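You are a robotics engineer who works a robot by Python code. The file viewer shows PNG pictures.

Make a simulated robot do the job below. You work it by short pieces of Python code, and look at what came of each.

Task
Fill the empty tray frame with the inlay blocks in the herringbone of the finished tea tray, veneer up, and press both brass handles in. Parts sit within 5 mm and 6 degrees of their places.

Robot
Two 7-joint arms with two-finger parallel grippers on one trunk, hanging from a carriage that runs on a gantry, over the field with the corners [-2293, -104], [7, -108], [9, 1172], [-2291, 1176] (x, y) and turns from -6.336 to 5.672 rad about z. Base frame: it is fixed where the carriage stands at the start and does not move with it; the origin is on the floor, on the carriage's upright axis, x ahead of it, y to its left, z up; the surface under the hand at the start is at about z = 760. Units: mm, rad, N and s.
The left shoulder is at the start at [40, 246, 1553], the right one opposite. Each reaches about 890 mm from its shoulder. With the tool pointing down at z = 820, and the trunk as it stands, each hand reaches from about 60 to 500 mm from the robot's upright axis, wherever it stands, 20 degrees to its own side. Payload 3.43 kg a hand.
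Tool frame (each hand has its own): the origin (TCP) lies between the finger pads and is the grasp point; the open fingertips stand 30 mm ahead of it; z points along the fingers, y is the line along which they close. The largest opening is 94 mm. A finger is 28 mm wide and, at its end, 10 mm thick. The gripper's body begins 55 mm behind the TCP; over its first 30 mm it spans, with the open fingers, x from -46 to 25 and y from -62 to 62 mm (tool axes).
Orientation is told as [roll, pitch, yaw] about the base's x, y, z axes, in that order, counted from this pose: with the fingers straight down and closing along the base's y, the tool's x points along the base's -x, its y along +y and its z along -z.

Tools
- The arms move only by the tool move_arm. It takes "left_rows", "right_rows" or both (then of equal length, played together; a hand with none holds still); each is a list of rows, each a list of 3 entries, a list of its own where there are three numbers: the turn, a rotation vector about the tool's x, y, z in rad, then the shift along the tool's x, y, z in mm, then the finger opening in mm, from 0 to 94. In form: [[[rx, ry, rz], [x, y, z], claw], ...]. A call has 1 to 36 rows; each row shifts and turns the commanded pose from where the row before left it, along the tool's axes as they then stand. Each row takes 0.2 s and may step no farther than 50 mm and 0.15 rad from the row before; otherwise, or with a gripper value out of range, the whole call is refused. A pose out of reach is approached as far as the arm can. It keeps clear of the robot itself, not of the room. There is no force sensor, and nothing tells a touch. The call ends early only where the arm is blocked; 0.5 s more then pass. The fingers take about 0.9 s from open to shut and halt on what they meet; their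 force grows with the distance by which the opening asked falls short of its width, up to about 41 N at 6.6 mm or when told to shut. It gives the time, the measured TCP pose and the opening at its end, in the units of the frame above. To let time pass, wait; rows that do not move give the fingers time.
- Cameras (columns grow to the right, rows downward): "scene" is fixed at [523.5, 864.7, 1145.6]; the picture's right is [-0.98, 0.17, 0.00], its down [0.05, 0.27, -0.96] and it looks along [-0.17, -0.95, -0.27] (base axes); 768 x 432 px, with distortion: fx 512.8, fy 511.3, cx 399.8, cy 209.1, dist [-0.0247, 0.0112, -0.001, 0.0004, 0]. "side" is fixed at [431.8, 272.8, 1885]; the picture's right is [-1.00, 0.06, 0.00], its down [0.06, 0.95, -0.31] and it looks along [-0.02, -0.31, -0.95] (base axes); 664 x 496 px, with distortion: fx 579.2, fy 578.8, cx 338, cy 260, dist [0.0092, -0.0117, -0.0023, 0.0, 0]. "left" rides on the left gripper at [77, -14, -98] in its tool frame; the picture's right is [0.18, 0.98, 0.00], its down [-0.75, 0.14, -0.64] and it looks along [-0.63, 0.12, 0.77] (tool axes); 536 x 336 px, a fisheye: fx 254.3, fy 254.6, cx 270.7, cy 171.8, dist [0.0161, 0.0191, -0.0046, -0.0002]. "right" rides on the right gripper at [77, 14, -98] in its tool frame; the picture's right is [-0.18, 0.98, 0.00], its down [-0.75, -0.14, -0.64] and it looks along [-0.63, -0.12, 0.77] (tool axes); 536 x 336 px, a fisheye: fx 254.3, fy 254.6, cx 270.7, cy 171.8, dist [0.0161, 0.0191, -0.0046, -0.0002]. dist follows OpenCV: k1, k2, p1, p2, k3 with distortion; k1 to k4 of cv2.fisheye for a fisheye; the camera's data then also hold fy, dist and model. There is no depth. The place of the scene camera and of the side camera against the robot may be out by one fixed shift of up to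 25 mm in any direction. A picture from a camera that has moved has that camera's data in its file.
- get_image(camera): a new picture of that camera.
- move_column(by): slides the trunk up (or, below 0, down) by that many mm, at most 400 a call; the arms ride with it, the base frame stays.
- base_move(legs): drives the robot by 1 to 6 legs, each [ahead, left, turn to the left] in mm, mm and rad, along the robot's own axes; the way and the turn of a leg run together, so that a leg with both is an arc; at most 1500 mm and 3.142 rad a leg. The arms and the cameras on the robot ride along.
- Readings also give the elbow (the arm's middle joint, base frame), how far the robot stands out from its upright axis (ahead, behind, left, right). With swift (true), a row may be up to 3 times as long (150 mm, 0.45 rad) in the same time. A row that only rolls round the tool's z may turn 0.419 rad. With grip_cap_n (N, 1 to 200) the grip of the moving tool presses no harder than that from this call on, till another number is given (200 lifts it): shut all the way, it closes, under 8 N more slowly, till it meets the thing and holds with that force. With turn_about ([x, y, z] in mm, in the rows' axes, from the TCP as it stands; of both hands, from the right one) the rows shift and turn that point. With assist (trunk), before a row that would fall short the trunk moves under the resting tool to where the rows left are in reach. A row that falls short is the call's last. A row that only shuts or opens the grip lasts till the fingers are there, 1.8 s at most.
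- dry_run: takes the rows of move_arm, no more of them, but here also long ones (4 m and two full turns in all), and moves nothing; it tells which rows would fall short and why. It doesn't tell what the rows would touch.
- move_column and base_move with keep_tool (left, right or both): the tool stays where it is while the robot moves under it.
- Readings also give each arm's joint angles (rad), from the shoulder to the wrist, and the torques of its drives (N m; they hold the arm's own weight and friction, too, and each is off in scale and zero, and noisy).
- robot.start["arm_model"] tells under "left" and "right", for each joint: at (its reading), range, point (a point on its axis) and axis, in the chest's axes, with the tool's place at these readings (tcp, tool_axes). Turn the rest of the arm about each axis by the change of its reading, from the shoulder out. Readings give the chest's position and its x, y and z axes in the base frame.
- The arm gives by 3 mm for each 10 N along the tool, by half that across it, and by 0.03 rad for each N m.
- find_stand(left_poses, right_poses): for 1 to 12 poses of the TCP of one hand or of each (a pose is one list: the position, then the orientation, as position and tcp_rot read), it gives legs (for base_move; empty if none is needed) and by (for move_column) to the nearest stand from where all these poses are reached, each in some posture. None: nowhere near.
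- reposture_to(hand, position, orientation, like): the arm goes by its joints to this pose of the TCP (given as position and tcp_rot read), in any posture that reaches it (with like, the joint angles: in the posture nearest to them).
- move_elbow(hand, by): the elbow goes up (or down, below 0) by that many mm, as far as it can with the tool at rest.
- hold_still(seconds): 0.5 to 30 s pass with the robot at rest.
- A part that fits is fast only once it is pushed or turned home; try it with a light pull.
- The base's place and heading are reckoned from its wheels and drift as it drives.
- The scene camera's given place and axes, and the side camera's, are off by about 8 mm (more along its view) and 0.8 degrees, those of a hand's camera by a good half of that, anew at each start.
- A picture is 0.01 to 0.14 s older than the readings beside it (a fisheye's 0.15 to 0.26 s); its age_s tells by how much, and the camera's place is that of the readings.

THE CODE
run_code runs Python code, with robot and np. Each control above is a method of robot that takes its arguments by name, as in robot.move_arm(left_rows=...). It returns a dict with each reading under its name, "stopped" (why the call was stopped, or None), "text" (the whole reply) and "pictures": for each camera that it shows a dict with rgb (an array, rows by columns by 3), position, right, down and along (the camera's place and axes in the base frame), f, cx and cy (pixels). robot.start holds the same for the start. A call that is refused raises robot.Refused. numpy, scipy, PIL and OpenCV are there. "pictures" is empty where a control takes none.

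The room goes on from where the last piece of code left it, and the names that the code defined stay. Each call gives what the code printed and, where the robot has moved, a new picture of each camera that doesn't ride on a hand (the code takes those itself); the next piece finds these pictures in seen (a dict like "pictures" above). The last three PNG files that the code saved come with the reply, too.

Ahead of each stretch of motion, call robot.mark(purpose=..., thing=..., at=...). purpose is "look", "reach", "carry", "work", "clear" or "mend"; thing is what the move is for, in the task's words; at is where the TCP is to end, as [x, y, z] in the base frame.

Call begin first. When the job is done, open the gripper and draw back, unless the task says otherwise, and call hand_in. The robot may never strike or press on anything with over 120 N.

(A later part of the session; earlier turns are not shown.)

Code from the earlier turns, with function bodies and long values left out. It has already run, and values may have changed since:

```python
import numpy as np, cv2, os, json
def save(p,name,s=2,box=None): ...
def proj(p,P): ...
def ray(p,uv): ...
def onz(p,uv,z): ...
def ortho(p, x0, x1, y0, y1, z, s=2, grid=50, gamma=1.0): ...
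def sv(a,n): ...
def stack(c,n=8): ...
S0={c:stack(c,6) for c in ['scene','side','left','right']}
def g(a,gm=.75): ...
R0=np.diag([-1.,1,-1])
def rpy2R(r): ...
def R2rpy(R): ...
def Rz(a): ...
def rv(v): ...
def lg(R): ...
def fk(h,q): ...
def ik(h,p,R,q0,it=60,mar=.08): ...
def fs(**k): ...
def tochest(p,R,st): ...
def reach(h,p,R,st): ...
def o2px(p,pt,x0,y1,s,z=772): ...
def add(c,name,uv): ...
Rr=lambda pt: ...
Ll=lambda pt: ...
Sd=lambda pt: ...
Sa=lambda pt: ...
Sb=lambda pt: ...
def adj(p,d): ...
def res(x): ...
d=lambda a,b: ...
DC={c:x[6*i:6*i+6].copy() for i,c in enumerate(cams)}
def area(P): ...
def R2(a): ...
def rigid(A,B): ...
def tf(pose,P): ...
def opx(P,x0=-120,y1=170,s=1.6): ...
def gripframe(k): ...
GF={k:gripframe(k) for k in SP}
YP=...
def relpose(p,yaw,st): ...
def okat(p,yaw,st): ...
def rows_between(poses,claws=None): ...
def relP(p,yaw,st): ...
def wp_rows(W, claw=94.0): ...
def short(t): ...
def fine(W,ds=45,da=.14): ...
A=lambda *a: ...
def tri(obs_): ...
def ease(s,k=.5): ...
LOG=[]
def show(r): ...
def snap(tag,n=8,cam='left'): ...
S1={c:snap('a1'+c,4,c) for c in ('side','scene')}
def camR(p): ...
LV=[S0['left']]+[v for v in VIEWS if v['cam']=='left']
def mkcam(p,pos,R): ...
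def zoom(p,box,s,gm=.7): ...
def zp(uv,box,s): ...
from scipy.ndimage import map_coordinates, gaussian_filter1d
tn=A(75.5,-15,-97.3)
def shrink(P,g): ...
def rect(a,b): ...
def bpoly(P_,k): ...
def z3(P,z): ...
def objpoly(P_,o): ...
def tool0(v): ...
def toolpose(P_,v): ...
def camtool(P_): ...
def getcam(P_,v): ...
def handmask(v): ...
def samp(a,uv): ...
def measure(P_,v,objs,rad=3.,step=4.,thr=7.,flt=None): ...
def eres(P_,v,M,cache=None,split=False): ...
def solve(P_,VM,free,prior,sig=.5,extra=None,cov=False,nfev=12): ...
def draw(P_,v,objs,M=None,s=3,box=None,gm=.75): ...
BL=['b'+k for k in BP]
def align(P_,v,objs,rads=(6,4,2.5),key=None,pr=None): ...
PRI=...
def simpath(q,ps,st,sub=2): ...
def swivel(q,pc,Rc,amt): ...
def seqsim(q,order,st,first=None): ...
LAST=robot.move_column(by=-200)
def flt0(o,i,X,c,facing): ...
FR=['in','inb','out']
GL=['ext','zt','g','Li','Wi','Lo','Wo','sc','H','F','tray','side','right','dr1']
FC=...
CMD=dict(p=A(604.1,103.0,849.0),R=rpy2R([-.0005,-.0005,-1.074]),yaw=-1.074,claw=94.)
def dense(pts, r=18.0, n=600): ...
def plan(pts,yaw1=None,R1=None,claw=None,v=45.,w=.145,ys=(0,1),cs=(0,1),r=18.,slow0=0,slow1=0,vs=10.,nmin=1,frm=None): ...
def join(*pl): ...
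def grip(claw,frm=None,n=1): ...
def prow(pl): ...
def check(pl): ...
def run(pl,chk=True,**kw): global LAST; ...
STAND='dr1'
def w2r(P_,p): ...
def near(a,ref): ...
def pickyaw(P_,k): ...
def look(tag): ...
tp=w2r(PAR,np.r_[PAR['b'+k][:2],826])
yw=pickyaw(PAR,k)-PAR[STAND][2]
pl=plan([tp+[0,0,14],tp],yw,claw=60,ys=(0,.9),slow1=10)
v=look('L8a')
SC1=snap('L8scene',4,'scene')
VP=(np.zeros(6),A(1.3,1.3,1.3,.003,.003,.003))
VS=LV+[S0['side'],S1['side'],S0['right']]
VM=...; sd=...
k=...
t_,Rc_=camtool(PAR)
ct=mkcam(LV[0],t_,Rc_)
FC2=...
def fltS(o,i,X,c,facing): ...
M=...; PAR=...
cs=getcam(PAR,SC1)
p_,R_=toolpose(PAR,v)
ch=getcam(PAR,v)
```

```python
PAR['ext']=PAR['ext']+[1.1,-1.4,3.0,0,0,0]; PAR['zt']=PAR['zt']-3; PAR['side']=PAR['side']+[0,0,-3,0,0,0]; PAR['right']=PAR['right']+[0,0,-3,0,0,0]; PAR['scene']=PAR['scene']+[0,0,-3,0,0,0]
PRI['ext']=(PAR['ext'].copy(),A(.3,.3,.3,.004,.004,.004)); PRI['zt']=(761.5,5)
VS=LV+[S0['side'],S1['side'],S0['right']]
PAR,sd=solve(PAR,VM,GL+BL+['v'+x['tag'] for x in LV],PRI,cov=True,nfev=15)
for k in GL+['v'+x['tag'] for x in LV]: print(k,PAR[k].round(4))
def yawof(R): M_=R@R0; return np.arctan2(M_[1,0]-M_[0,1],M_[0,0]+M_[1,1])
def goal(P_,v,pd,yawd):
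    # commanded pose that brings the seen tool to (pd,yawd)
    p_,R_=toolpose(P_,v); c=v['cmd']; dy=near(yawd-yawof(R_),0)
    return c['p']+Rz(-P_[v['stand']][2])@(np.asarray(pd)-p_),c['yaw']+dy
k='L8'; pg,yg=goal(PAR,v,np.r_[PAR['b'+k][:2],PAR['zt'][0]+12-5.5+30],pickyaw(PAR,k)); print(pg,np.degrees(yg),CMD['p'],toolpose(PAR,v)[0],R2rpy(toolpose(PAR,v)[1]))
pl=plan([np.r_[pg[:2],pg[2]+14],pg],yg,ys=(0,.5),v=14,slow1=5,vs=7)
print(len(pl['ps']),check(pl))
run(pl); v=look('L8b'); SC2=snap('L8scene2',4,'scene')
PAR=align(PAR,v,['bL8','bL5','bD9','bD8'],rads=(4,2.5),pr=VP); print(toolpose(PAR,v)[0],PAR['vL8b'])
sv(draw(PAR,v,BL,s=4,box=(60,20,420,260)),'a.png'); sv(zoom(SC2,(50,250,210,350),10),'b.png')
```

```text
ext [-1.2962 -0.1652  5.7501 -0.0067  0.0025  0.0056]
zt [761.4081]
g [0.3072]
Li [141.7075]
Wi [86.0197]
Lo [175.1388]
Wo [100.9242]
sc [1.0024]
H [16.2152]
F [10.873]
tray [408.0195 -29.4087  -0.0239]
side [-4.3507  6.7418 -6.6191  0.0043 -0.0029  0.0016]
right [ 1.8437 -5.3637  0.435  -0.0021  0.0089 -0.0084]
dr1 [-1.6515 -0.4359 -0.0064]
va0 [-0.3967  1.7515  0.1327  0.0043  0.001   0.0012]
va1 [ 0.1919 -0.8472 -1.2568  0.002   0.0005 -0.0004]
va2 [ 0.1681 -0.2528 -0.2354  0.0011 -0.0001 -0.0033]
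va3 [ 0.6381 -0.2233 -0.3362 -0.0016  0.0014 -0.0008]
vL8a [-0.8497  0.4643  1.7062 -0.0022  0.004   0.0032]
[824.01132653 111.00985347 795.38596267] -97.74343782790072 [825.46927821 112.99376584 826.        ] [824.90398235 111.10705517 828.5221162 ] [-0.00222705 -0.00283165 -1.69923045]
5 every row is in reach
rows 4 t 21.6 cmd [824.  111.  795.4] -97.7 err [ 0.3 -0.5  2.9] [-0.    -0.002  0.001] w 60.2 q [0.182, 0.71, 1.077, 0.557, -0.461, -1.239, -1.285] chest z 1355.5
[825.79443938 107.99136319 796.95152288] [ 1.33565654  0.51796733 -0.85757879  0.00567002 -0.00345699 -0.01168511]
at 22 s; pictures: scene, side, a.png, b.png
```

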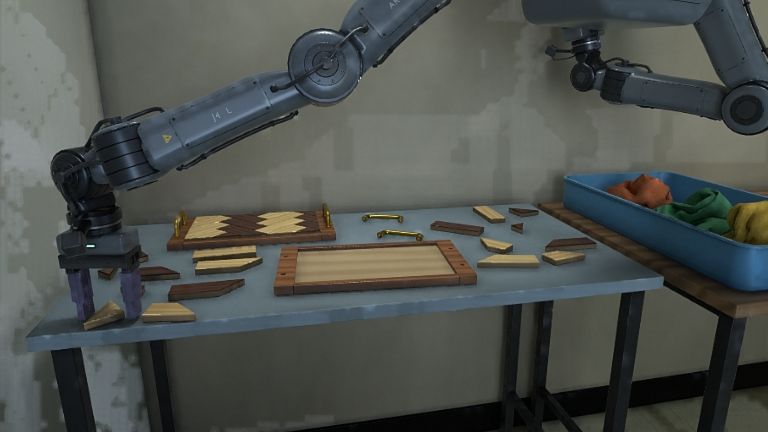

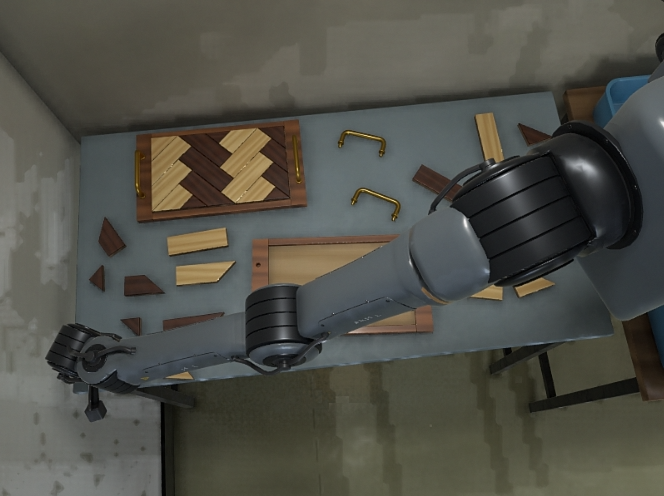

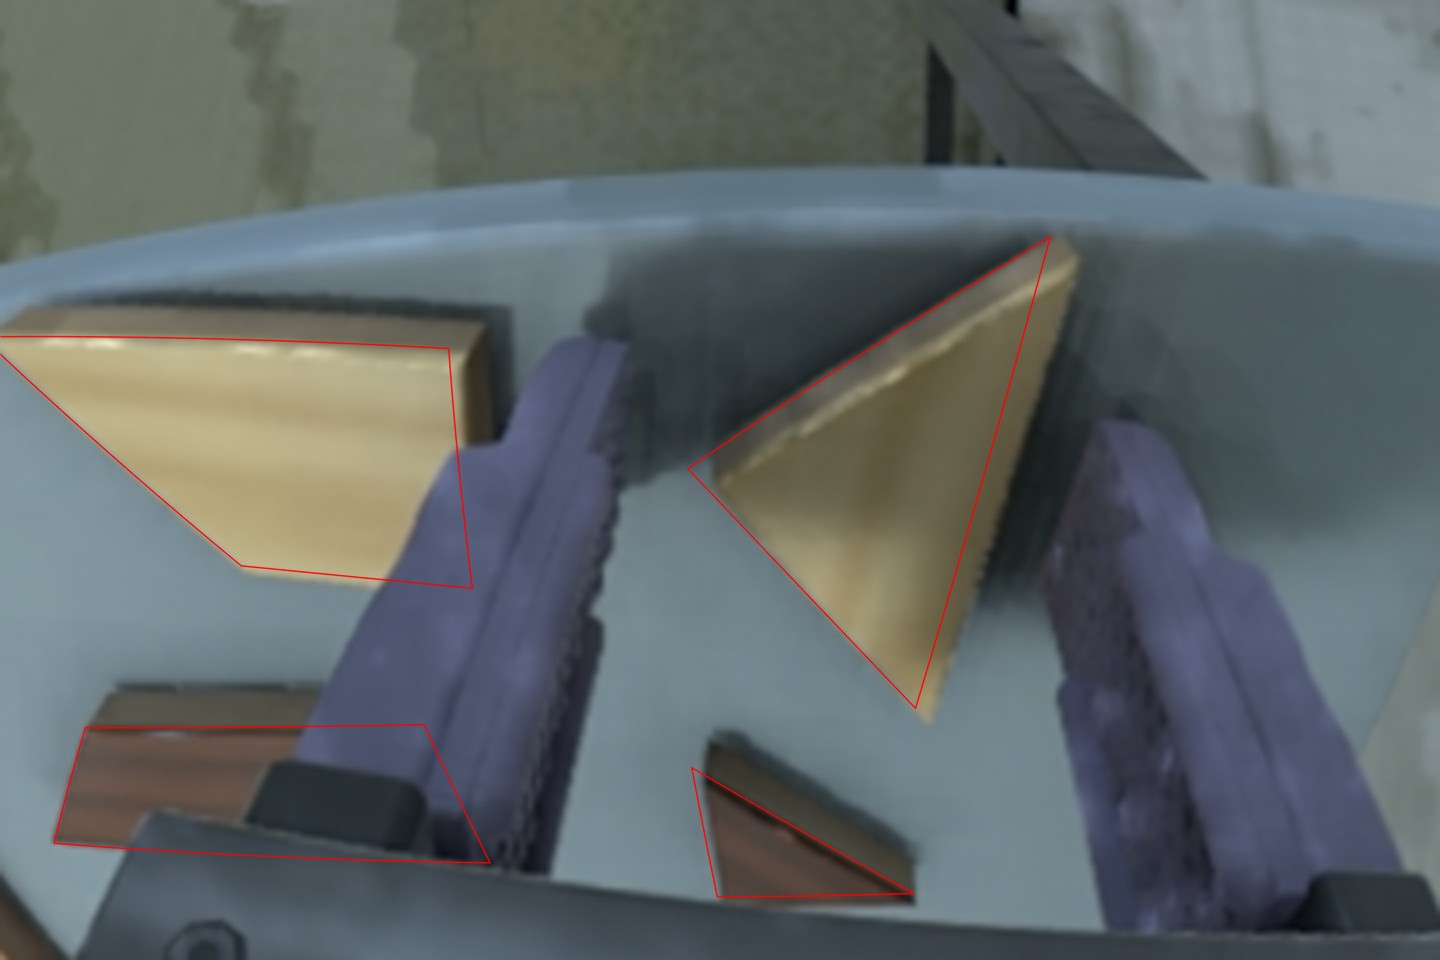

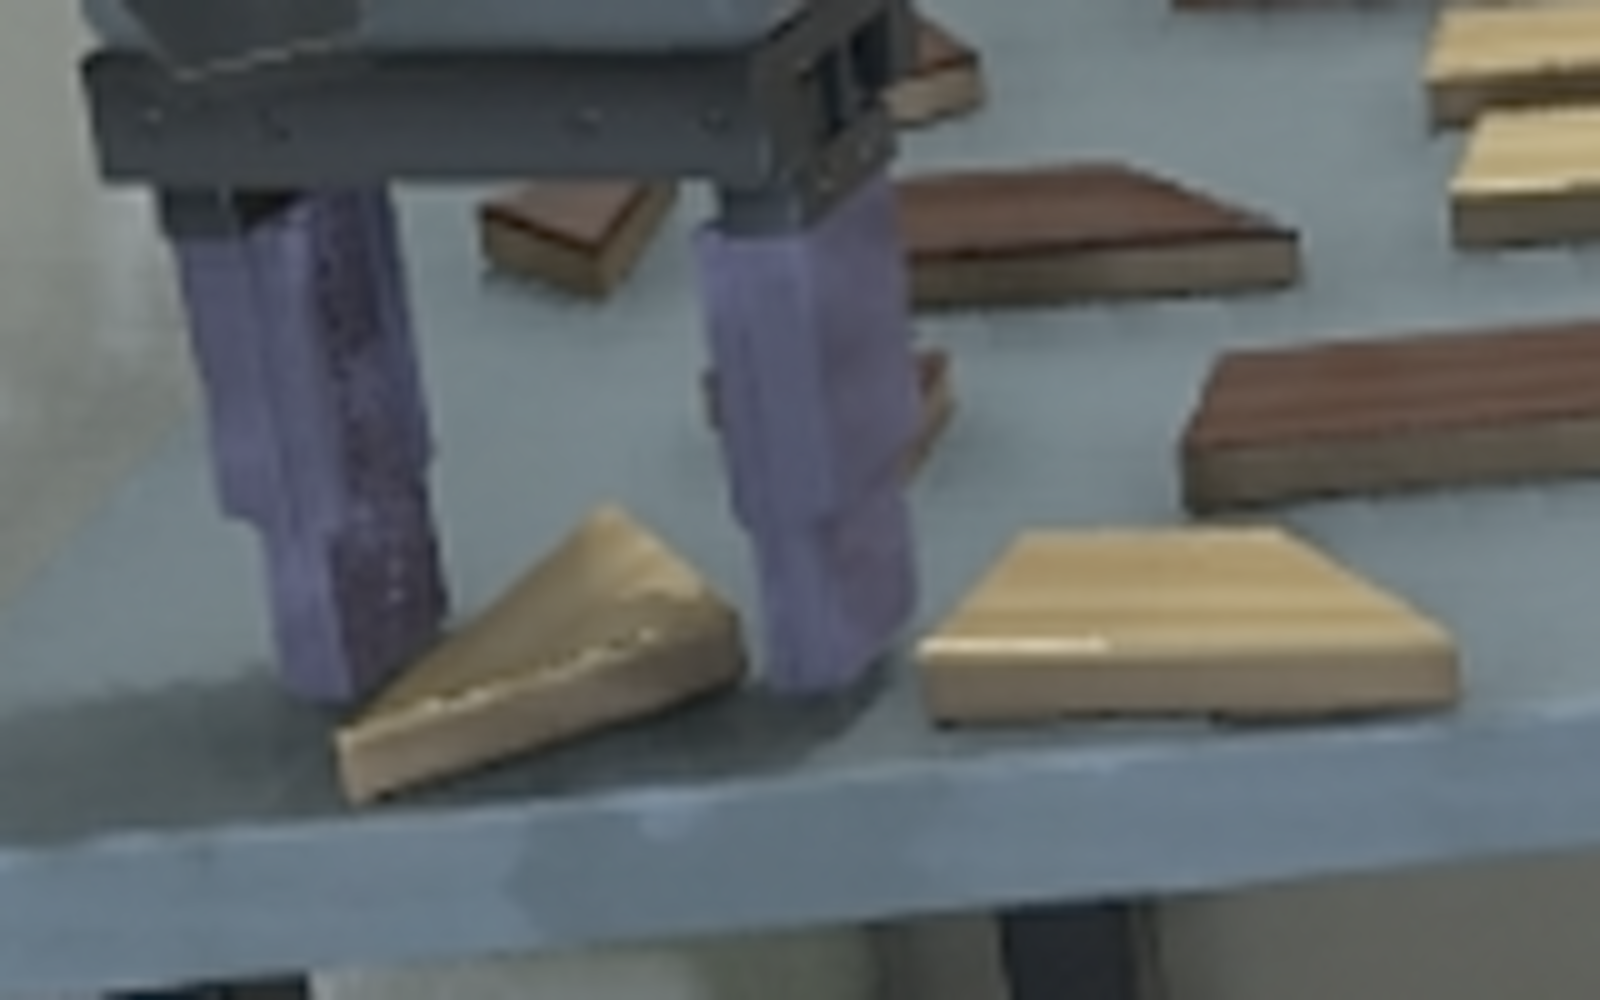

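```python
def measure(P_,v,objs,rad=3.,step=4.,thr=3.,flt=None,sel=None):
    c=getcam(P_,v); D=handmask(v); h,w=D.shape; M={}; offs=np.arange(-rad-2.5,rad+2.51,.25)
    for o in objs:
        Q=objpoly(P_,o); out=[]
        for i in range(len(Q)):
            a,b=Q[i],Q[(i+1)%len(Q)]; L=np.linalg.norm(b-a); e=(b-a)/L; no=np.array([e[1],-e[0],0])
            facing=no@(c['position']-a)
            if (o[0]=='B' or o=='outb') and facing<=0: continue
            if o=='inb' and facing>=0: continue
            lp=np.linalg.norm(np.diff(proj(c,np.linspace(a,b,6)),axis=0),axis=1).sum(); n=int(np.clip(lp/step,2,120)); mg=min(.25,max(4/L,3/max(lp,1)))
            t=np.linspace(mg,1-mg,n); X=a+t[:,None]*(b-a); uv=proj(c,X); tg=proj(c,X+e*.5)-uv; tg/=np.linalg.norm(tg,axis=1)[:,None]
            nn=np.stack([tg[:,1],-tg[:,0]],1); dn=((proj(c,X+no*.5)-uv)*nn).sum(1); nn*=np.sign(dn)[:,None]; pxmm=np.abs(dn)*2
            ok=(uv[:,0]>3)&(uv[:,0]<w-4)&(uv[:,1]>3)&(uv[:,1]<h-4)&((X-c['position'])@c['along']>5)
            ok[ok]=D[np.round(uv[ok,1]).astype(int),np.round(uv[ok,0]).astype(int)]>rad*.5+2
            if flt is not None and ok.any(): ok&=flt(o,i,X,c,facing)
            for j in np.where(ok)[0]:
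                G=uv[j]+offs[:,None,None]*nn[j]+np.array([-1.5,-.5,.5,1.5])[None,:,None]*tg[j]
                pr=samp(v['rgbf'],G).mean(1); gr=gaussian_filter1d(pr,2.,axis=0,order=1,mode='nearest')*4
                s_=np.linalg.norm(gr,axis=1)
                if o[0] in'bph' and o[1]=='L': s_=s_*((gr@A(1,.3,-.6))<0)
                elif o[0] in'bph': s_=s_*((gr@A(-.2,.8,.5))>0)
                sw=s_*np.exp(-.5*(offs/(rad*1.2))**2); sw[np.abs(offs)>rad]=-1; m=int(np.argmax(sw))
                while 0<m<len(offs)-1 and max(s_[m-1],s_[m+1])>s_[m]: m+=1 if s_[m+1]>s_[m-1] else -1
                if s_[m]<thr or abs(offs[m])>rad+.5 or min(s_[m-1],s_[m+1])<=0: continue
                dd=.5*(s_[m-1]-s_[m+1])/(s_[m-1]-2*s_[m]+s_[m+1]-1e-9)
                out.append((i,t[j],uv[j]+nn[j]*(offs[m]+dd*.25),nn[j],facing>0,pxmm[j],s_[m]))
        if out: M[o]={kk:np.array([x[q] for x in out]) for q,kk in enumerate(('i','t','uv','n','fac','k','s'))}
    return M
def warm(v):
    if 'warm' not in v:
        b=cv2.GaussianBlur(v['rgbf'],(0,0),1.0)+6; v['warm']=np.clip(np.log(b[...,0]/b[...,2]),-.1,.25)
    return v['warm']
def coarse(P_,v,objs,key,R_=7,flt=None):
    # shift in x,y that puts warm wood inside and grey table outside the silhouette edges
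    c=getcam(P_,v); D=handmask(v); W_=warm(v); h,w=D.shape; Xi=[];Xo=[]
    for o in objs:
        Q=objpoly(P_,o)
        for i in range(len(Q)):
            a,b=Q[i],Q[(i+1)%len(Q)]; L=np.linalg.norm(b-a); e=(b-a)/L; no=np.array([e[1],-e[0],0])
            X=a+np.linspace(.1,.9,int(L/4))[:,None]*(b-a)
            if no@(c['position']-a)>0: X=X-[0,0,12 if o[0]=='b' else 16]
            Xi.append(X-no*1.2); Xo.append(X+no*1.2)
    Xi=np.concatenate(Xi);Xo=np.concatenate(Xo); uv=proj(c,Xi)
    ok=(uv[:,0]>3)&(uv[:,0]<w-4)&(uv[:,1]>3)&(uv[:,1]<h-4)&((Xi-c['position'])@c['along']>5)
    ok[ok]=D[np.round(uv[ok,1]).astype(int),np.round(uv[ok,0]).astype(int)]>6; Xi=Xi[ok];Xo=Xo[ok]
    g_=np.arange(-R_,R_+.1,.7); S=np.stack(np.meshgrid(g_,g_,[0.]),-1).reshape(-1,3)
    f=lambda X:(lambda u:map_coordinates(W_,[u[...,1],u[...,0]],order=1,mode='nearest'))(proj(c,X[None]-S[:,None]))
    sc=(f(Xi)-f(Xo)).mean(1); P_=dict(P_); P_[key]=P_[key]+np.r_[S[np.argmax(sc)],0,0,0]; return P_
def follow(P_,v,prev):
    # start a view's correction from the one before it plus the read motion
    P_['v'+v['tag']]=P_['v'+prev['tag']].copy()
def fitview(P_,v,objs,free=(),rads=(3,2),pr=None,flt=flt0,xpr={},sig=.35):
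    key='v'+v['tag']; P_=dict(P_); prior={key:pr or VP}; prior.update(xpr)
    for rad in rads:
        M=measure(P_,v,objs,rad,flt=flt); P_,sd=solve(P_,[(v,M)],[key]+list(free),prior,sig=max(sig,rad/5),cov=True)
    v['M']=M; v['sd']=sd; return P_
follow(PAR,v,LV[-2]); ob=['bL8','bL5','bD9','bD8']
PAR=coarse(PAR,v,ob,'vL8b'); PAR=fitview(PAR,v,ob); print(toolpose(PAR,v)[0],PAR['vL8b'],v['sd'],np.median(np.abs(eres(PAR,v,v['M']))),PAR['bL8'])
sv(draw(PAR,v,BL,v['M'],s=4,box=(60,20,420,260)),'a.png')
```

```text
[823.29308224 108.41734628 793.69716162] [-1.16836395  0.92800457 -4.11194004  0.00106696  0.00300087  0.00091161] {'vL8b': array([0.07209118, 0.0997966 , 0.17121229, 0.0022353 , 0.00173016, 0.00094051])} 0.16284811948113342 [823.43341991 109.13247229  -2.49410073]
at 22 s; pictures: a.png
```

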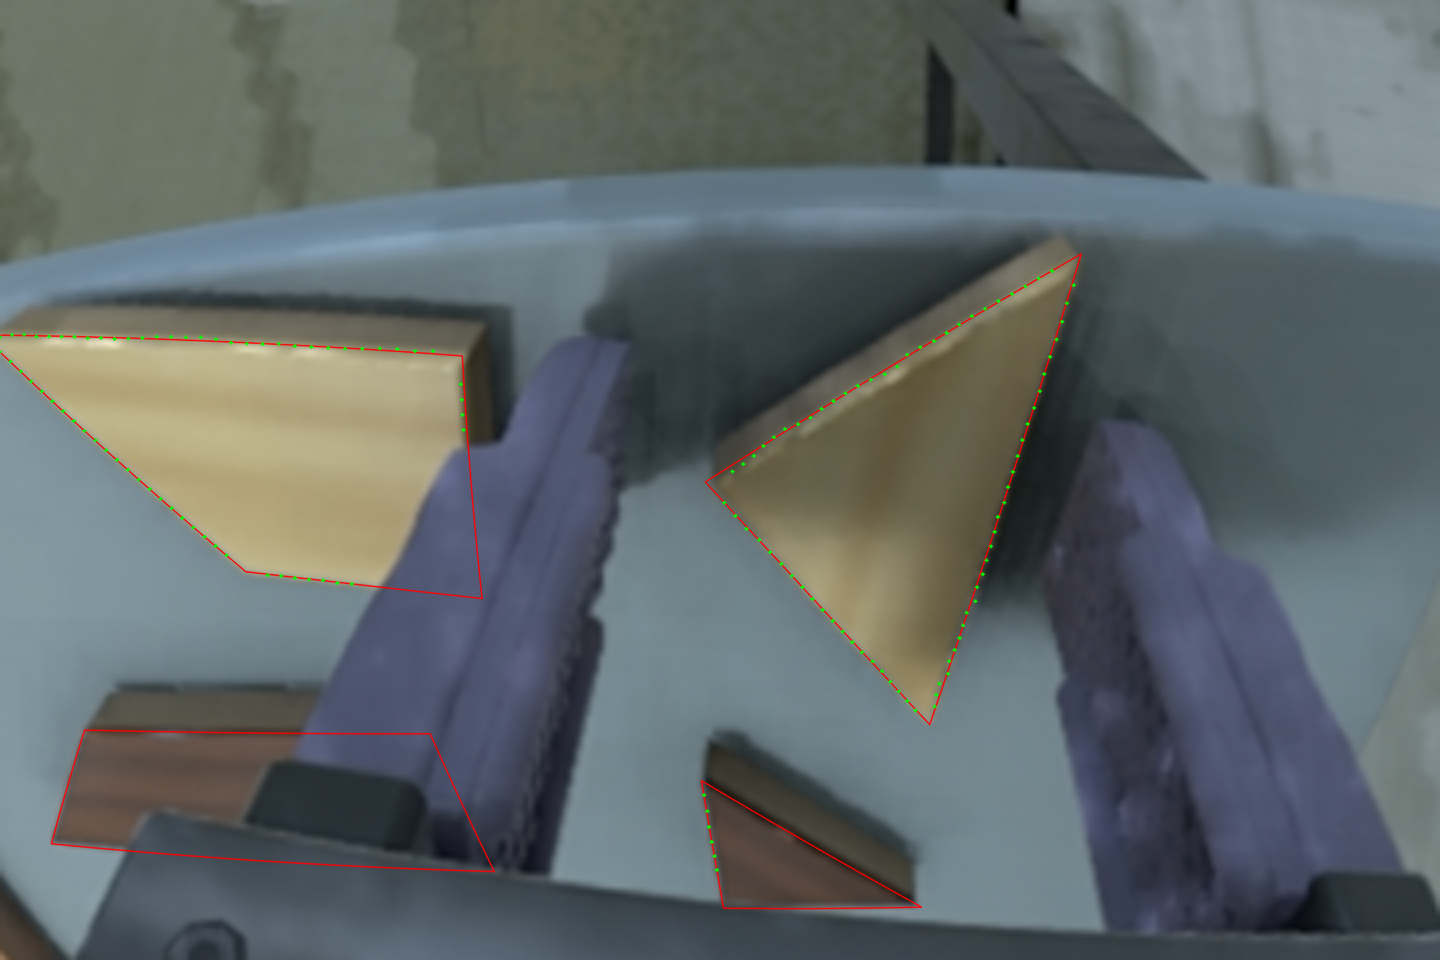

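```python
r=robot.get_image(camera='left'); print(r['text'],r['taken'])
v2=look('L8c'); print(v2['position'],v['position'],v2['age_s'],np.abs(v2['rgbf']-v['rgbf']).mean())
PAR['vL8c']=PAR['vL8b'].copy(); PAR=fitview(PAR,v2,ob); print(toolpose(PAR,v2)[0],R2rpy(toolpose(PAR,v2)[1]),PAR['vL8c'])
for x in LV[-3:]:
    Rt=rpy2R(x['rd']['left_tcp_rot']); print(x['tag'],x['rd']['left_position'],(x['position']-Rt@tn).round(1),x['cmd']['p'].round(1),toolpose(PAR,x)[0].round(1))
    q=x['rd']['left_joint angles']; pp,RR,_,_=fk('left',q); print('   fk',(np.array(x['rd']['chest axes']).T@pp+x['rd']['chest position']).round(1))
cs=getcam(PAR,SC2)
for nm,uv,vv,off in (('a',(303,610),LV[-3],240),('b',(350,703),v2,250)):
    ch=getcam(PAR,vv); p_,R_=toolpose(PAR,vv); X=tri([(cs,np.array(uv)/10-.5+[50,off]),(ch,FC2['rf'])]); print(nm,X.round(1),(R_.T@(X-p_)).round(1))
```

```text
taken 
[821.2 187.6 894.6] [821.2 187.6 894.6] 0.255 2.611713
[823.29383005 108.40961106 793.68492632] [-0.00213348  0.00067463 -1.70959551] [-1.16756687  0.92027426 -4.12417534  0.00111944  0.00309941  0.00084509]
L8a [825.5, 112.7, 827.7] [827.5 114.9 825.9] [825.5 113.  826. ] [824.9 111.1 828.5]
   fk [825.3 112.4 826.5]
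L8b [824.3, 110.5, 798.3] [826.2 110.7 797.3] [824.  111.  795.4] [823.3 108.4 793.7]
   fk [825.1 109.5 796.4]
L8c [824.3, 110.5, 798.3] [826.2 110.7 797.3] [824.  111.  795.4] [823.3 108.4 793.7]
   fk [825.1 109.5 796.4]
a [859.1 120.8 798.4] [14.1 32.7 30. ]
b [857.3 119.6 766.4] [15.7 32.2 27.2]
at 22 s; pictures: none, as the robot has not moved
```

```python
LAST=robot.hold_still(seconds=0.5); show(LAST)
v3=look('L8d'); SC3=snap('L8scene3',4,'scene'); PAR['vL8d']=PAR['vL8c'].copy(); PAR=coarse(PAR,v3,ob,'vL8d'); PAR=fitview(PAR,v3,ob); print(v3['position'],toolpose(PAR,v3)[0],R2rpy(toolpose(PAR,v3)[1]),PAR['vL8d'],np.abs(v3['rgbf']-v2['rgbf']).mean(),np.abs(SC3['rgbf']-SC2['rgbf'])[250:330,50:150].mean())
sv(zoom(SC3,(50,250,210,350),10),'b.png')
```

```text
{'stopped': None, 't': 22.1, 'left_position': [824.1, 110.6, 798.2], 'left_tcp_rot': [0.002, 0.0, -1.705], 'left_gripper_width': 60.2, 'left_joint angles': [0.182, 0.709, 1.077, 0.557, -0.461, -1.239, -1.285], 'left_elbow': [495.6, 120.7, 1121.3], 'robot x, y, heading': [5.0, 26.0, -1.181], 'chest position': [7.4, 23.8, 1355.5]}
[821.  187.7 894.5] [823.47777832 108.13813526 792.92732932] [-0.00119324  0.00088629 -1.70979536] [-0.77777212  0.54740023 -4.77952891  0.00115314  0.0020363   0.00062202] 1.2831485 1.5623542
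at 22 s; pictures: scene, side, b.png
```

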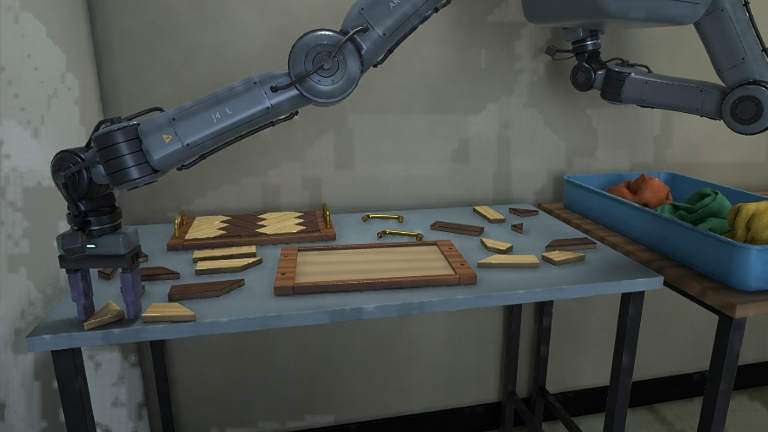

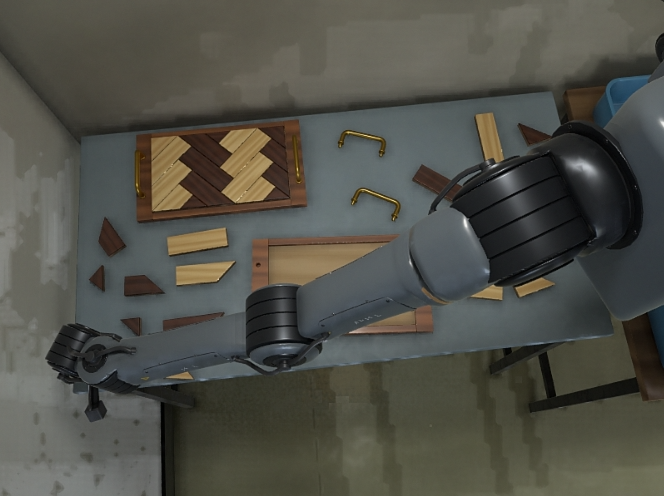

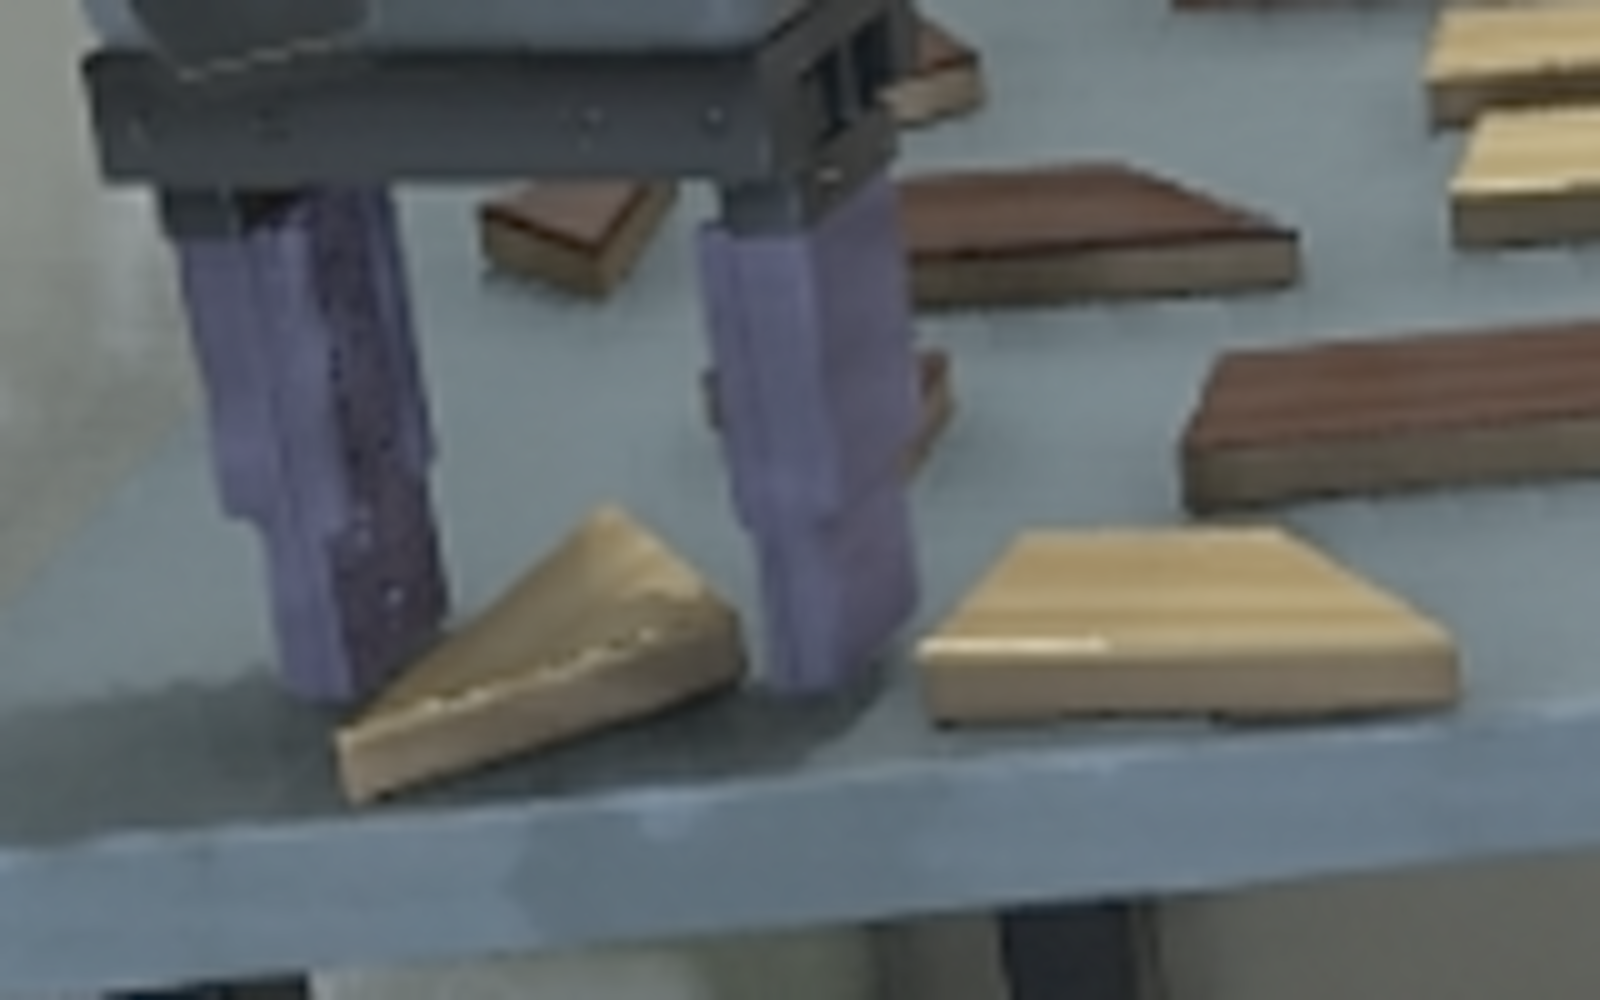

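```python
LV=[x for x in LV if x['tag'] not in('L8b','L8c')]
PRI['vL8a']=(np.zeros(6),A(6,6,8,.01,.01,.01)); PRI['va3']=(np.zeros(6),A(1.3,1.3,2.5,.003,.003,.003))
SC3['occ']=[[(50,200),(143,200),(143,321),(50,321)]]; SC0=S1['scene']; SC0['tag']='sc0'
VS=LV+[S0['side'],S1['side'],S0['right'],SC0]
def fltA(o,i,X,c,facing):
    ok=flt0(o,i,X,c,facing)
    if o[0] in 'bph' and facing>0 and c['model']!='fisheye': ok[:]=False
    return ok
for it,rad in enumerate((2,1.5)):
    VM=[(x,measure(PAR,x,BL+FR,rad,step=6,flt=fltA)) for x in VS]
    PAR,sd=solve(PAR,VM,GL+['scene']+BL+['v'+x['tag'] for x in LV],PRI,cov=True,nfev=10,sig=.35)
    print([round(float(np.median(np.abs(eres(PAR,x,M)))),2) for x,M in VM])
for k in GL+['scene']+['v'+x['tag'] for x in LV]: print(k,PAR[k].round(4),sd[k].round(3))
cs=getcam(PAR,SC3); ch=getcam(PAR,v3); p_,R_=toolpose(PAR,v3); t_,Rc_=camtool(PAR); ct=mkcam(LV[0],t_,Rc_)
box=np.array((68,300,148,330)); outs=[]
for z in (24,27,30):
    o=zoom(SC3,box,18); b={k:onz(ct,uv,z)[0] for k,uv in FC2.items()}
    for kk,sg in (('rf',1),('lf',-1)):
        X=b[kk]; Pp=np.array([X-[0,0,15],X,X+[0,10*sg,0],X+[0,10*sg,-15],X+[0,10*sg,0],X+[0,10*sg,0] ,X,X-[28,0,0]]); q=zp(proj(cs,Pp@R_.T+p_),box,18)
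        cv2.polylines(o,[np.round(q*16).astype(np.int32)],False,(255,0,0),1,cv2.LINE_AA,4)
    outs.append(o); print(z,(b['rf']@R_.T+p_)[2]-PAR['zt'])
sv(np.vstack(outs),'a.png')
```

```text
[0.08, 0.12, 0.1, 0.08, 0.09, 0.14, 0.09, 0.09, 0.09, 0.12]
[0.08, 0.12, 0.1, 0.08, 0.08, 0.13, 0.09, 0.09, 0.09, 0.13]
ext [-1.3462 -0.1906  5.7587 -0.0071  0.0022  0.0059] [0.295 0.295 0.299 0.001 0.001 0.003]
zt [764.9096] [1.153]
g [0.2231] [0.068]
Li [140.8466] [0.437]
Wi [85.6862] [0.28]
Lo [174.0158] [0.534]
Wo [100.1845] [0.334]
sc [0.9929] [0.004]
H [16.1013] [0.131]
F [10.3801] [0.174]
tray [408.8187 -28.7314  -0.0243] [1.114 1.164 0.003]
side [ -3.8225   6.4804 -10.4237   0.0034  -0.0032   0.0014] [2.685 3.253 2.725 0.003 0.002 0.003]
right [ 2.296  -4.0901  1.3922 -0.0012  0.0085 -0.0079] [1.494 1.626 1.28  0.002 0.002 0.003]
dr1 [-2.4004 -0.8429 -0.0059] [1.317 1.405 0.003]
scene [ -6.4723   6.2039 -19.4438  -0.011    0.0058  -0.0024] [2.73  2.504 1.    0.001 0.001 0.003]
va0 [-0.1937  1.7113  0.8522  0.0033  0.0009  0.0011] [0.965 0.961 0.833 0.002 0.002 0.002]
va1 [-0.0527 -1.1183 -0.4038  0.0011  0.0006 -0.0003] [0.955 0.952 0.704 0.002 0.001 0.002]
va2 [ 0.5923 -0.114   0.7469  0.0004 -0.0002 -0.0035] [0.826 0.835 0.691 0.002 0.001 0.002]
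va3 [ 1.2061 -0.2953  1.7343 -0.0029  0.0005 -0.0005] [0.807 0.804 0.8   0.002 0.002 0.002]
vL8a [-1.8731  0.2807  4.4709 -0.0019  0.0033  0.0043] [0.929 0.926 0.819 0.002 0.002 0.002]
vL8d [-1.7738  0.3734 -1.9325  0.0008  0.0012  0.0028] [0.924 0.916 0.862 0.002 0.002 0.002]
24 [6.86546501]
27 [3.86412222]
30 [0.86277943]
at 22 s; pictures: a.png
```

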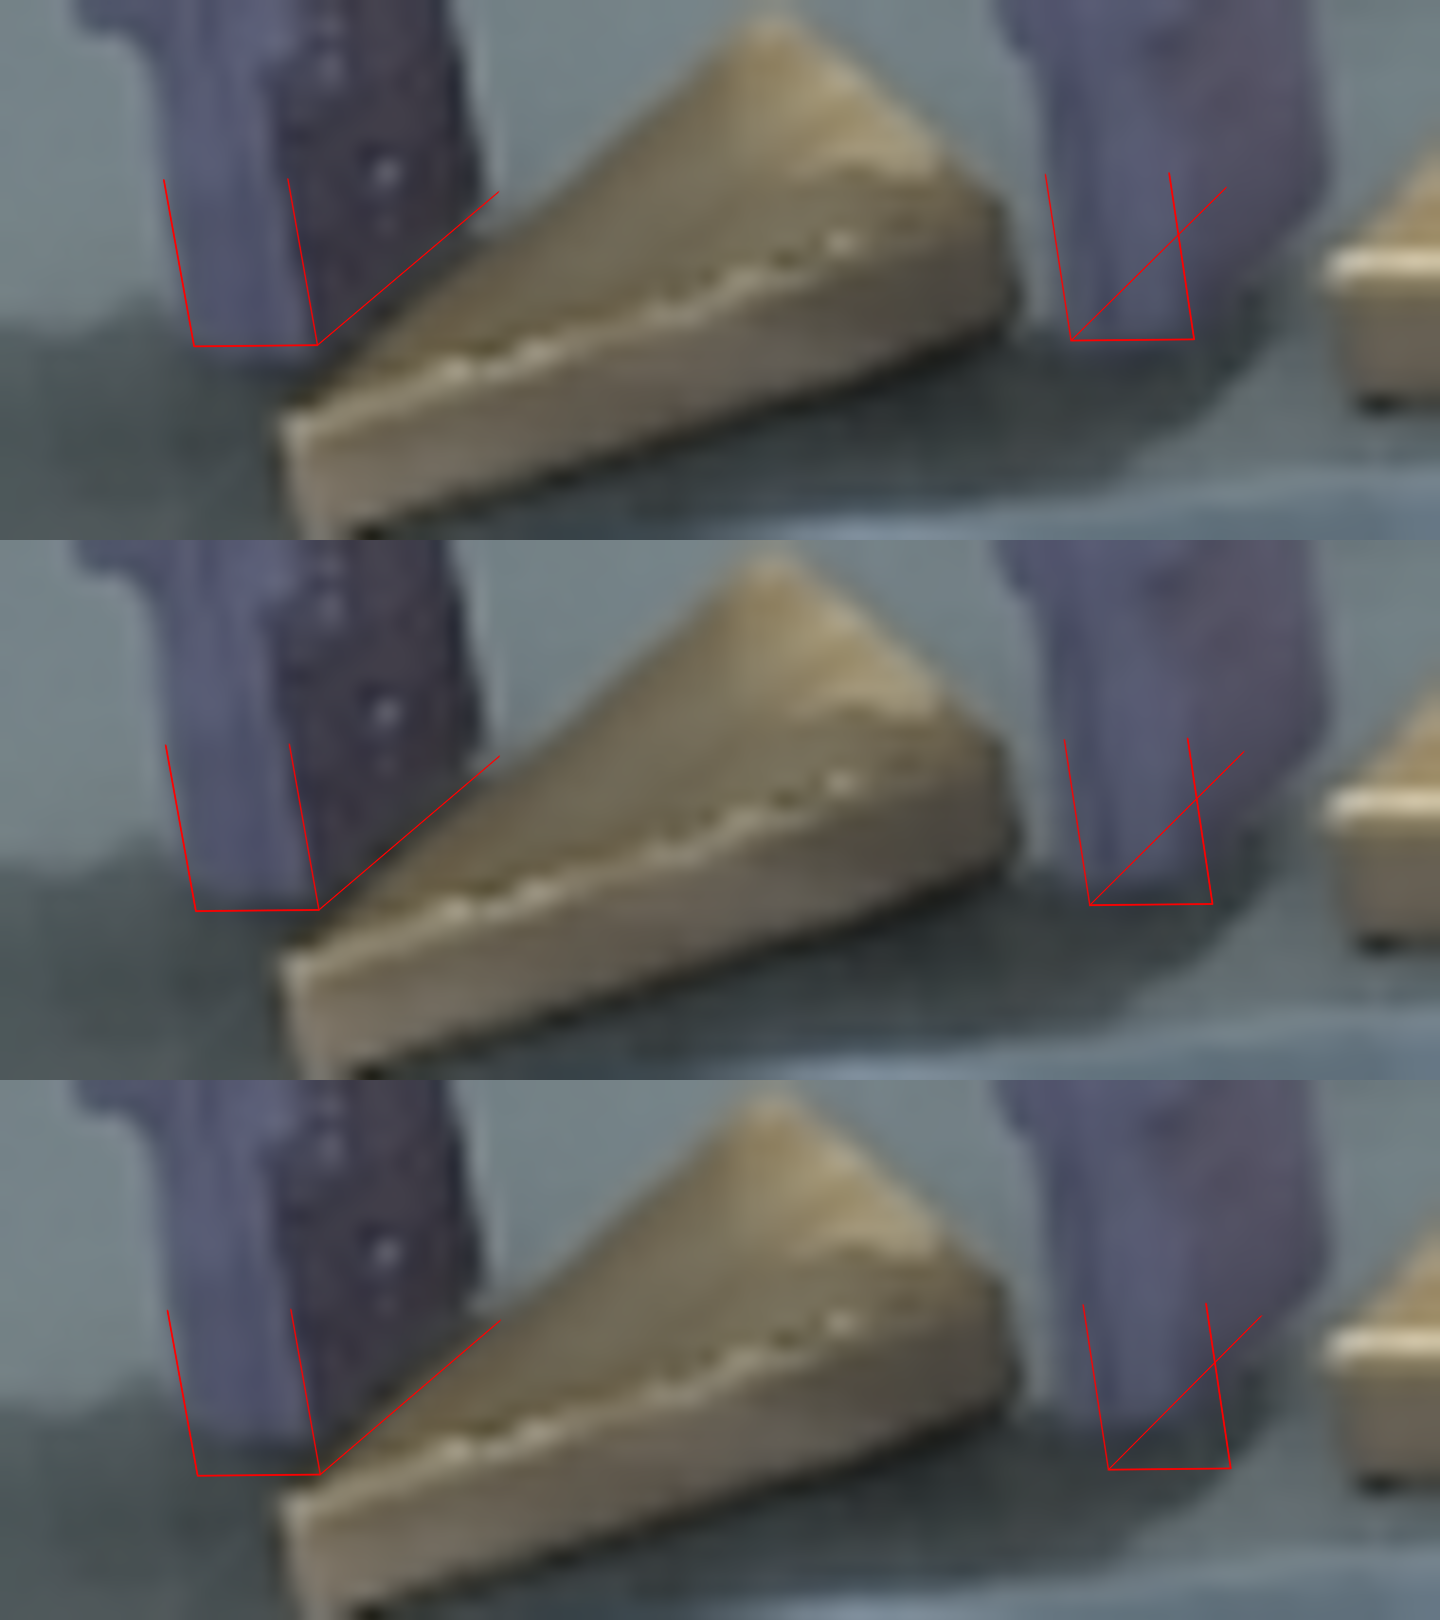

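```python
t_,Rc_=camtool(PAR); ct=mkcam(LV[0],t_,Rc_)
a={k:onz(ct,uv,25)[0] for k,uv in FC.items()}; b={k:onz(ct,uv,25)[0] for k,uv in FC2.items()}
cen=np.mean([a[k] for k in a],0); print(a,b,cen)
PAR['ext']=PAR['ext']+np.r_[-cen[0],-cen[1],5,0,0,0]; PAR['zt']=PAR['zt']-5
for c in('side','right','scene'): PAR[c]=PAR[c]+[0,0,-5,0,0,0]
PRI['ext']=(PAR['ext'].copy(),A(.2,.2,.2,.004,.004,.004)); PRI['zt']=(760,5); PRI['right']=(np.zeros(6),A(7,7,9,.008,.008,.008))
PAR,sd=solve(PAR,VM,GL+['scene']+BL+['v'+x['tag'] for x in LV],PRI,cov=True,nfev=15,sig=.35)
for k in GL+['scene']+['v'+x['tag'] for x in LV]: print(k,PAR[k].round(4))
def still(frm=None,n=2):
    C=frm or CMD; return grip(C['claw'],C,n)
run(grip(0),chk=False,grip_cap_n=15)
v=look('L8g'); PAR['vL8g']=PAR['vL8d'].copy()
PAR=fitview(PAR,v,ob,free=['bL8'],xpr={'bL8':(PAR['bL8'].copy(),A(3,3,.1))}); print(toolpose(PAR,v)[0],PAR['bL8'])
sv(draw(PAR,v,BL,v['M'],s=5,box=(140,40,380,240)),'a.png')
```

```text
{'lf': array([ 16.66747662, -48.53539805,  25.        ]), 'lb': array([-10.88053905, -48.62661277,  25.        ]), 'rf': array([16.40437343, 47.67634707, 25.        ]), 'rb': array([-10.36199133,  47.7456116 ,  25.        ])} {'lf': array([ 16.72825581, -31.50600919,  25.        ]), 'rf': array([16.24680381, 30.43285852, 25.        ]), 'rb': array([-10.68172696,  30.52170065,  25.        ])} [ 2.95732992 -0.43501304 25.        ]
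ext [-4.3072  0.2475 10.7507 -0.0069  0.0023  0.0064]
zt [760.6358]
g [0.2305]
Li [140.5851]
Wi [85.5635]
Lo [173.694]
Wo [100.0335]
sc [0.9911]
H [16.1074]
F [10.3908]
tray [411.0446 -29.5791  -0.0246]
side [ -1.1047   5.4761 -16.8981   0.0029  -0.0028   0.001 ]
right [ 4.6338 -4.7324 -3.3755 -0.0011  0.0092 -0.008 ]
dr1 [-1.6567  0.4219 -0.0058]
scene [ -4.0727   3.5961 -24.4879  -0.0111   0.0058  -0.0028]
va0 [-0.6431  0.5669  0.7327  0.0025  0.0015  0.0008]
va1 [ 0.1846 -0.1681 -0.3447  0.0012  0.0004 -0.0001]
va2 [ 0.2233 -0.1894  0.7207  0.0001 -0.0003 -0.0035]
va3 [ 0.8096 -0.3988  2.1234 -0.0031  0.0004 -0.0007]
vL8a [-1.1425  0.511   4.8658 -0.0022  0.0032  0.0044]
vL8d [-1.0231  0.575  -1.4701  0.0006  0.0012  0.0028]
rows 1 t 24.6 cmd [824.  111.  795.4] -97.7 err [-0.  -0.4  2.7] [-0.    -0.002  0.001] w 38.0 q [0.182, 0.71, 1.077, 0.557, -0.461, -1.239, -1.285] chest z 1355.5
[823.32513453 109.15712505 796.34092907] [822.35675161 107.66935333  -2.49729674]
at 25 s; pictures: scene, side, a.png
```

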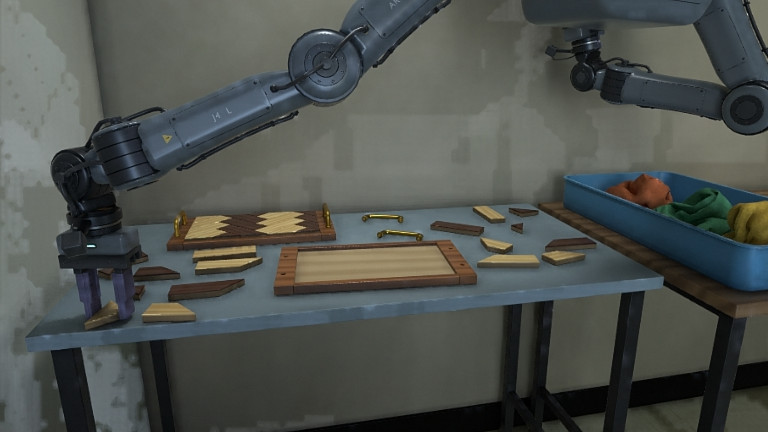

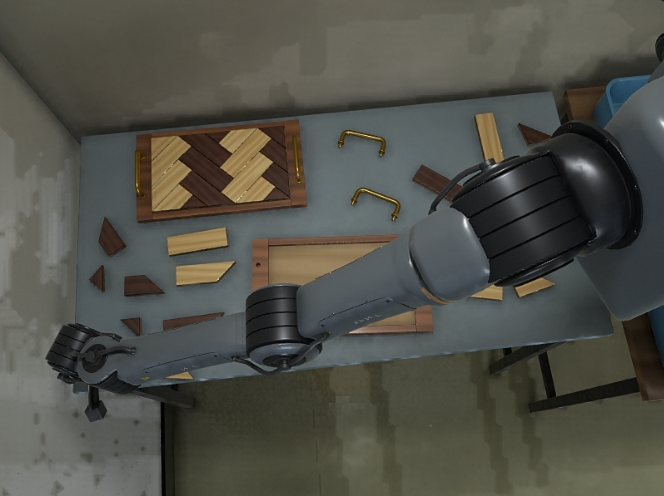

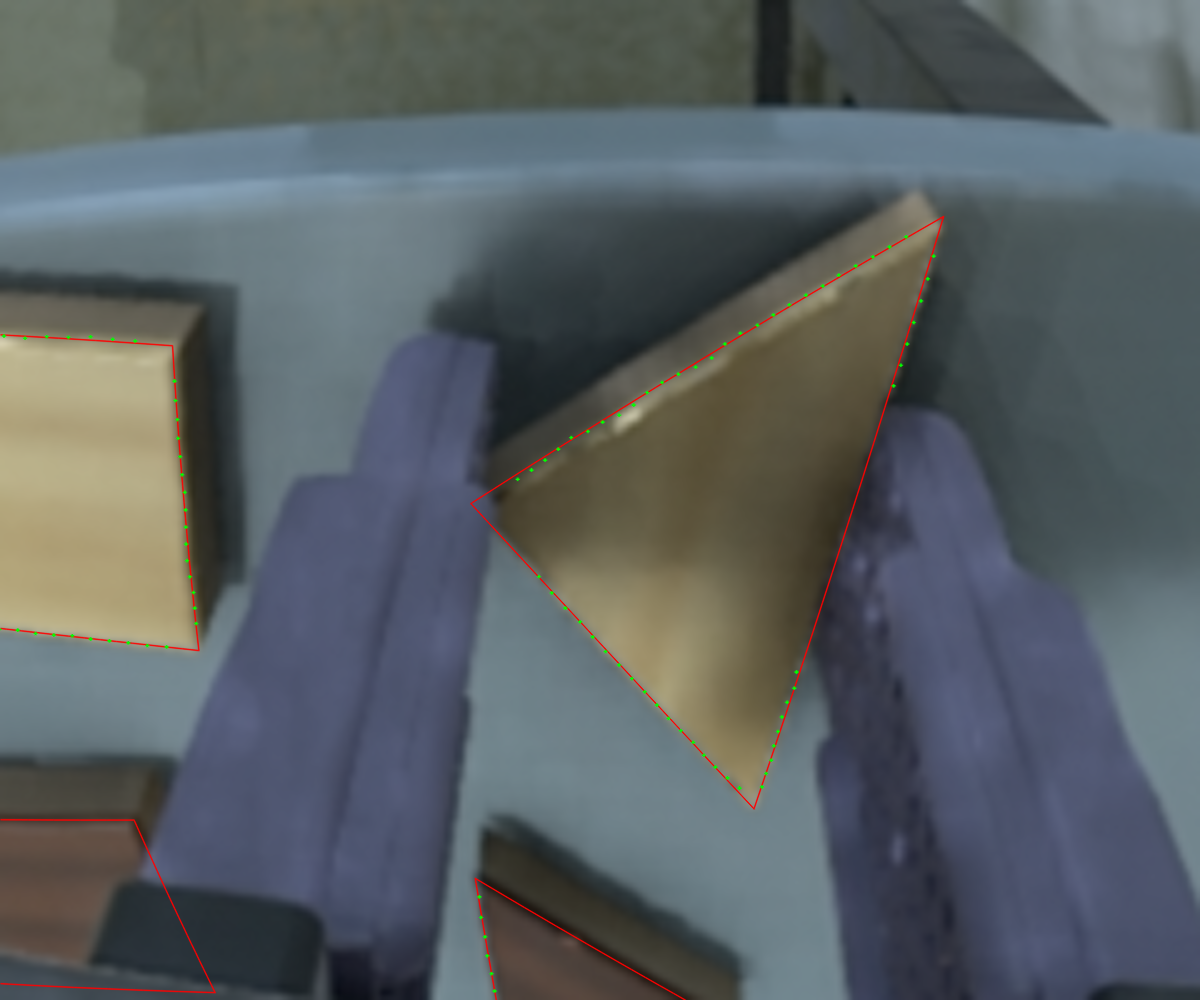

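```python
PAR['sc']=A(.992); 
def slotG(P_,k): return GF[k][0]*P_['sc'][0]
_objpoly=objpoly
CURV=[None]
def heldT(P_,k): h=P_['h'+k]; return h[:3],rv(h[3:])@HR0[k]     # block frame (top face, grip point) in the tool frame
HR0={}
def objpoly(P_,o,v=None):
    if o[0] in 'hH':
        k=o[1:]; p,R=toolpose(P_,v or CURV[0]); t,Rb=heldT(P_,k)
        return (z3(bpoly(P_,k),0 if o[0]=='h' else -P_['TH'][0])@Rb.T+t)@R.T+p
    return _objpoly(P_,o)
def eres(P_,v,M,cache=None,split=False):
    c=getcam(P_,v); Xs=[]
    for o,m in M.items():
        if o[0] in 'hH': Q=objpoly(P_,o,v)
        elif cache is not None and o in cache: Q=cache[o]
        else:
            Q=objpoly(P_,o)
            if cache is not None: cache[o]=Q
        Xs.append(Q[m['i']]*(1-m['t'])[:,None]+Q[(m['i']+1)%len(Q)]*m['t'][:,None])
    if not Xs: return {} if split else np.zeros(0)
    r=((np.concatenate([m['uv'] for m in M.values()])-proj(c,np.concatenate(Xs)))*np.concatenate([m['n'] for m in M.values()])).sum(1)
    if split: return dict(zip(M,np.split(r,np.cumsum([len(x) for x in Xs])[:-1])))
    return r
_measure=measure; _draw=draw
def measure(P_,v,*a,**k): CURV[0]=v; return _measure(P_,v,*a,**k)
def draw(P_,v,*a,**k): CURV[0]=v; return _draw(P_,v,*a,**k)
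def takeheld(P_,v,k):
    p,R=toolpose(P_,v); b=P_['b'+k]; HR0[k]=R.T@Rz(b[2]); P_['h'+k]=np.r_[R.T@(np.r_[b[:2],P_['zt'][0]+P_['TH'][0]]-p),0,0,0]
    print('held',k,P_['h'+k][:3].round(2),'depth',round(30-P_['h'+k][2],2))
PAR=fitview(PAR,v,ob,free=['bL8'],xpr={'bL8':(PAR['bL8'].copy(),A(3,3,.1))}); takeheld(PAR,v,'L8')
def toolfor(P_,k,tgt,zb):
    # world tool position and yaw that put the held block at tgt (tray frame), its underside at zb
    t,Rb=heldT(P_,k); th=P_['tray'][2]+tgt[2]; M_=R0@Rb; yaw=th-np.arctan2(M_[1,0],M_[0,0])
    return np.r_[tf(P_['tray'],tgt[:2]),zb+P_['TH'][0]]-Rz(yaw)@R0@t,yaw
k='L8'; tgt=np.r_[slotG(PAR,k)+[-2,2],0]
pd,yd=toolfor(PAR,k,tgt,PAR['zt'][0]+16+6); yd=near(yd,np.radians(YP[k][1])); tp=w2r(PAR,pd); yw=yd-PAR[STAND][2]; print(tp,np.degrees(yw))
pl=plan([np.r_[CMD['p'][:2],836],np.r_[tp[:2],836],tp],yw,ys=(.06,.95),slow0=6,slow1=6,r=22); pl=join(pl,still(pl['end'],3))
print(check(pl))
robot.mark(purpose='carry',thing='large light triangle inlay block',at=[float(x) for x in np.r_[tp[:2],807]])
run(pl); v=look('L8h'); sv(draw(PAR,v,FR+['hL8']),'a.png')
```

```text
held L8 [-1.69 -0.69 23.77] depth 6.23
[ 533.96290012 -101.07247786  818.40200889] 44.03869961664091
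every row is in reach
rows 25 t 29.8 cmd [ 534.  -101.1  818.4] 44.0 err [ 1.6 -2.1  0.1] [ 0.001  0.004 -0.002] w 38.0 q [-0.141, -0.012, 0.424, 1.768, 0.634, -1.649, 0.894] chest z 1355.5
at 30 s; pictures: scene, side, a.png
```

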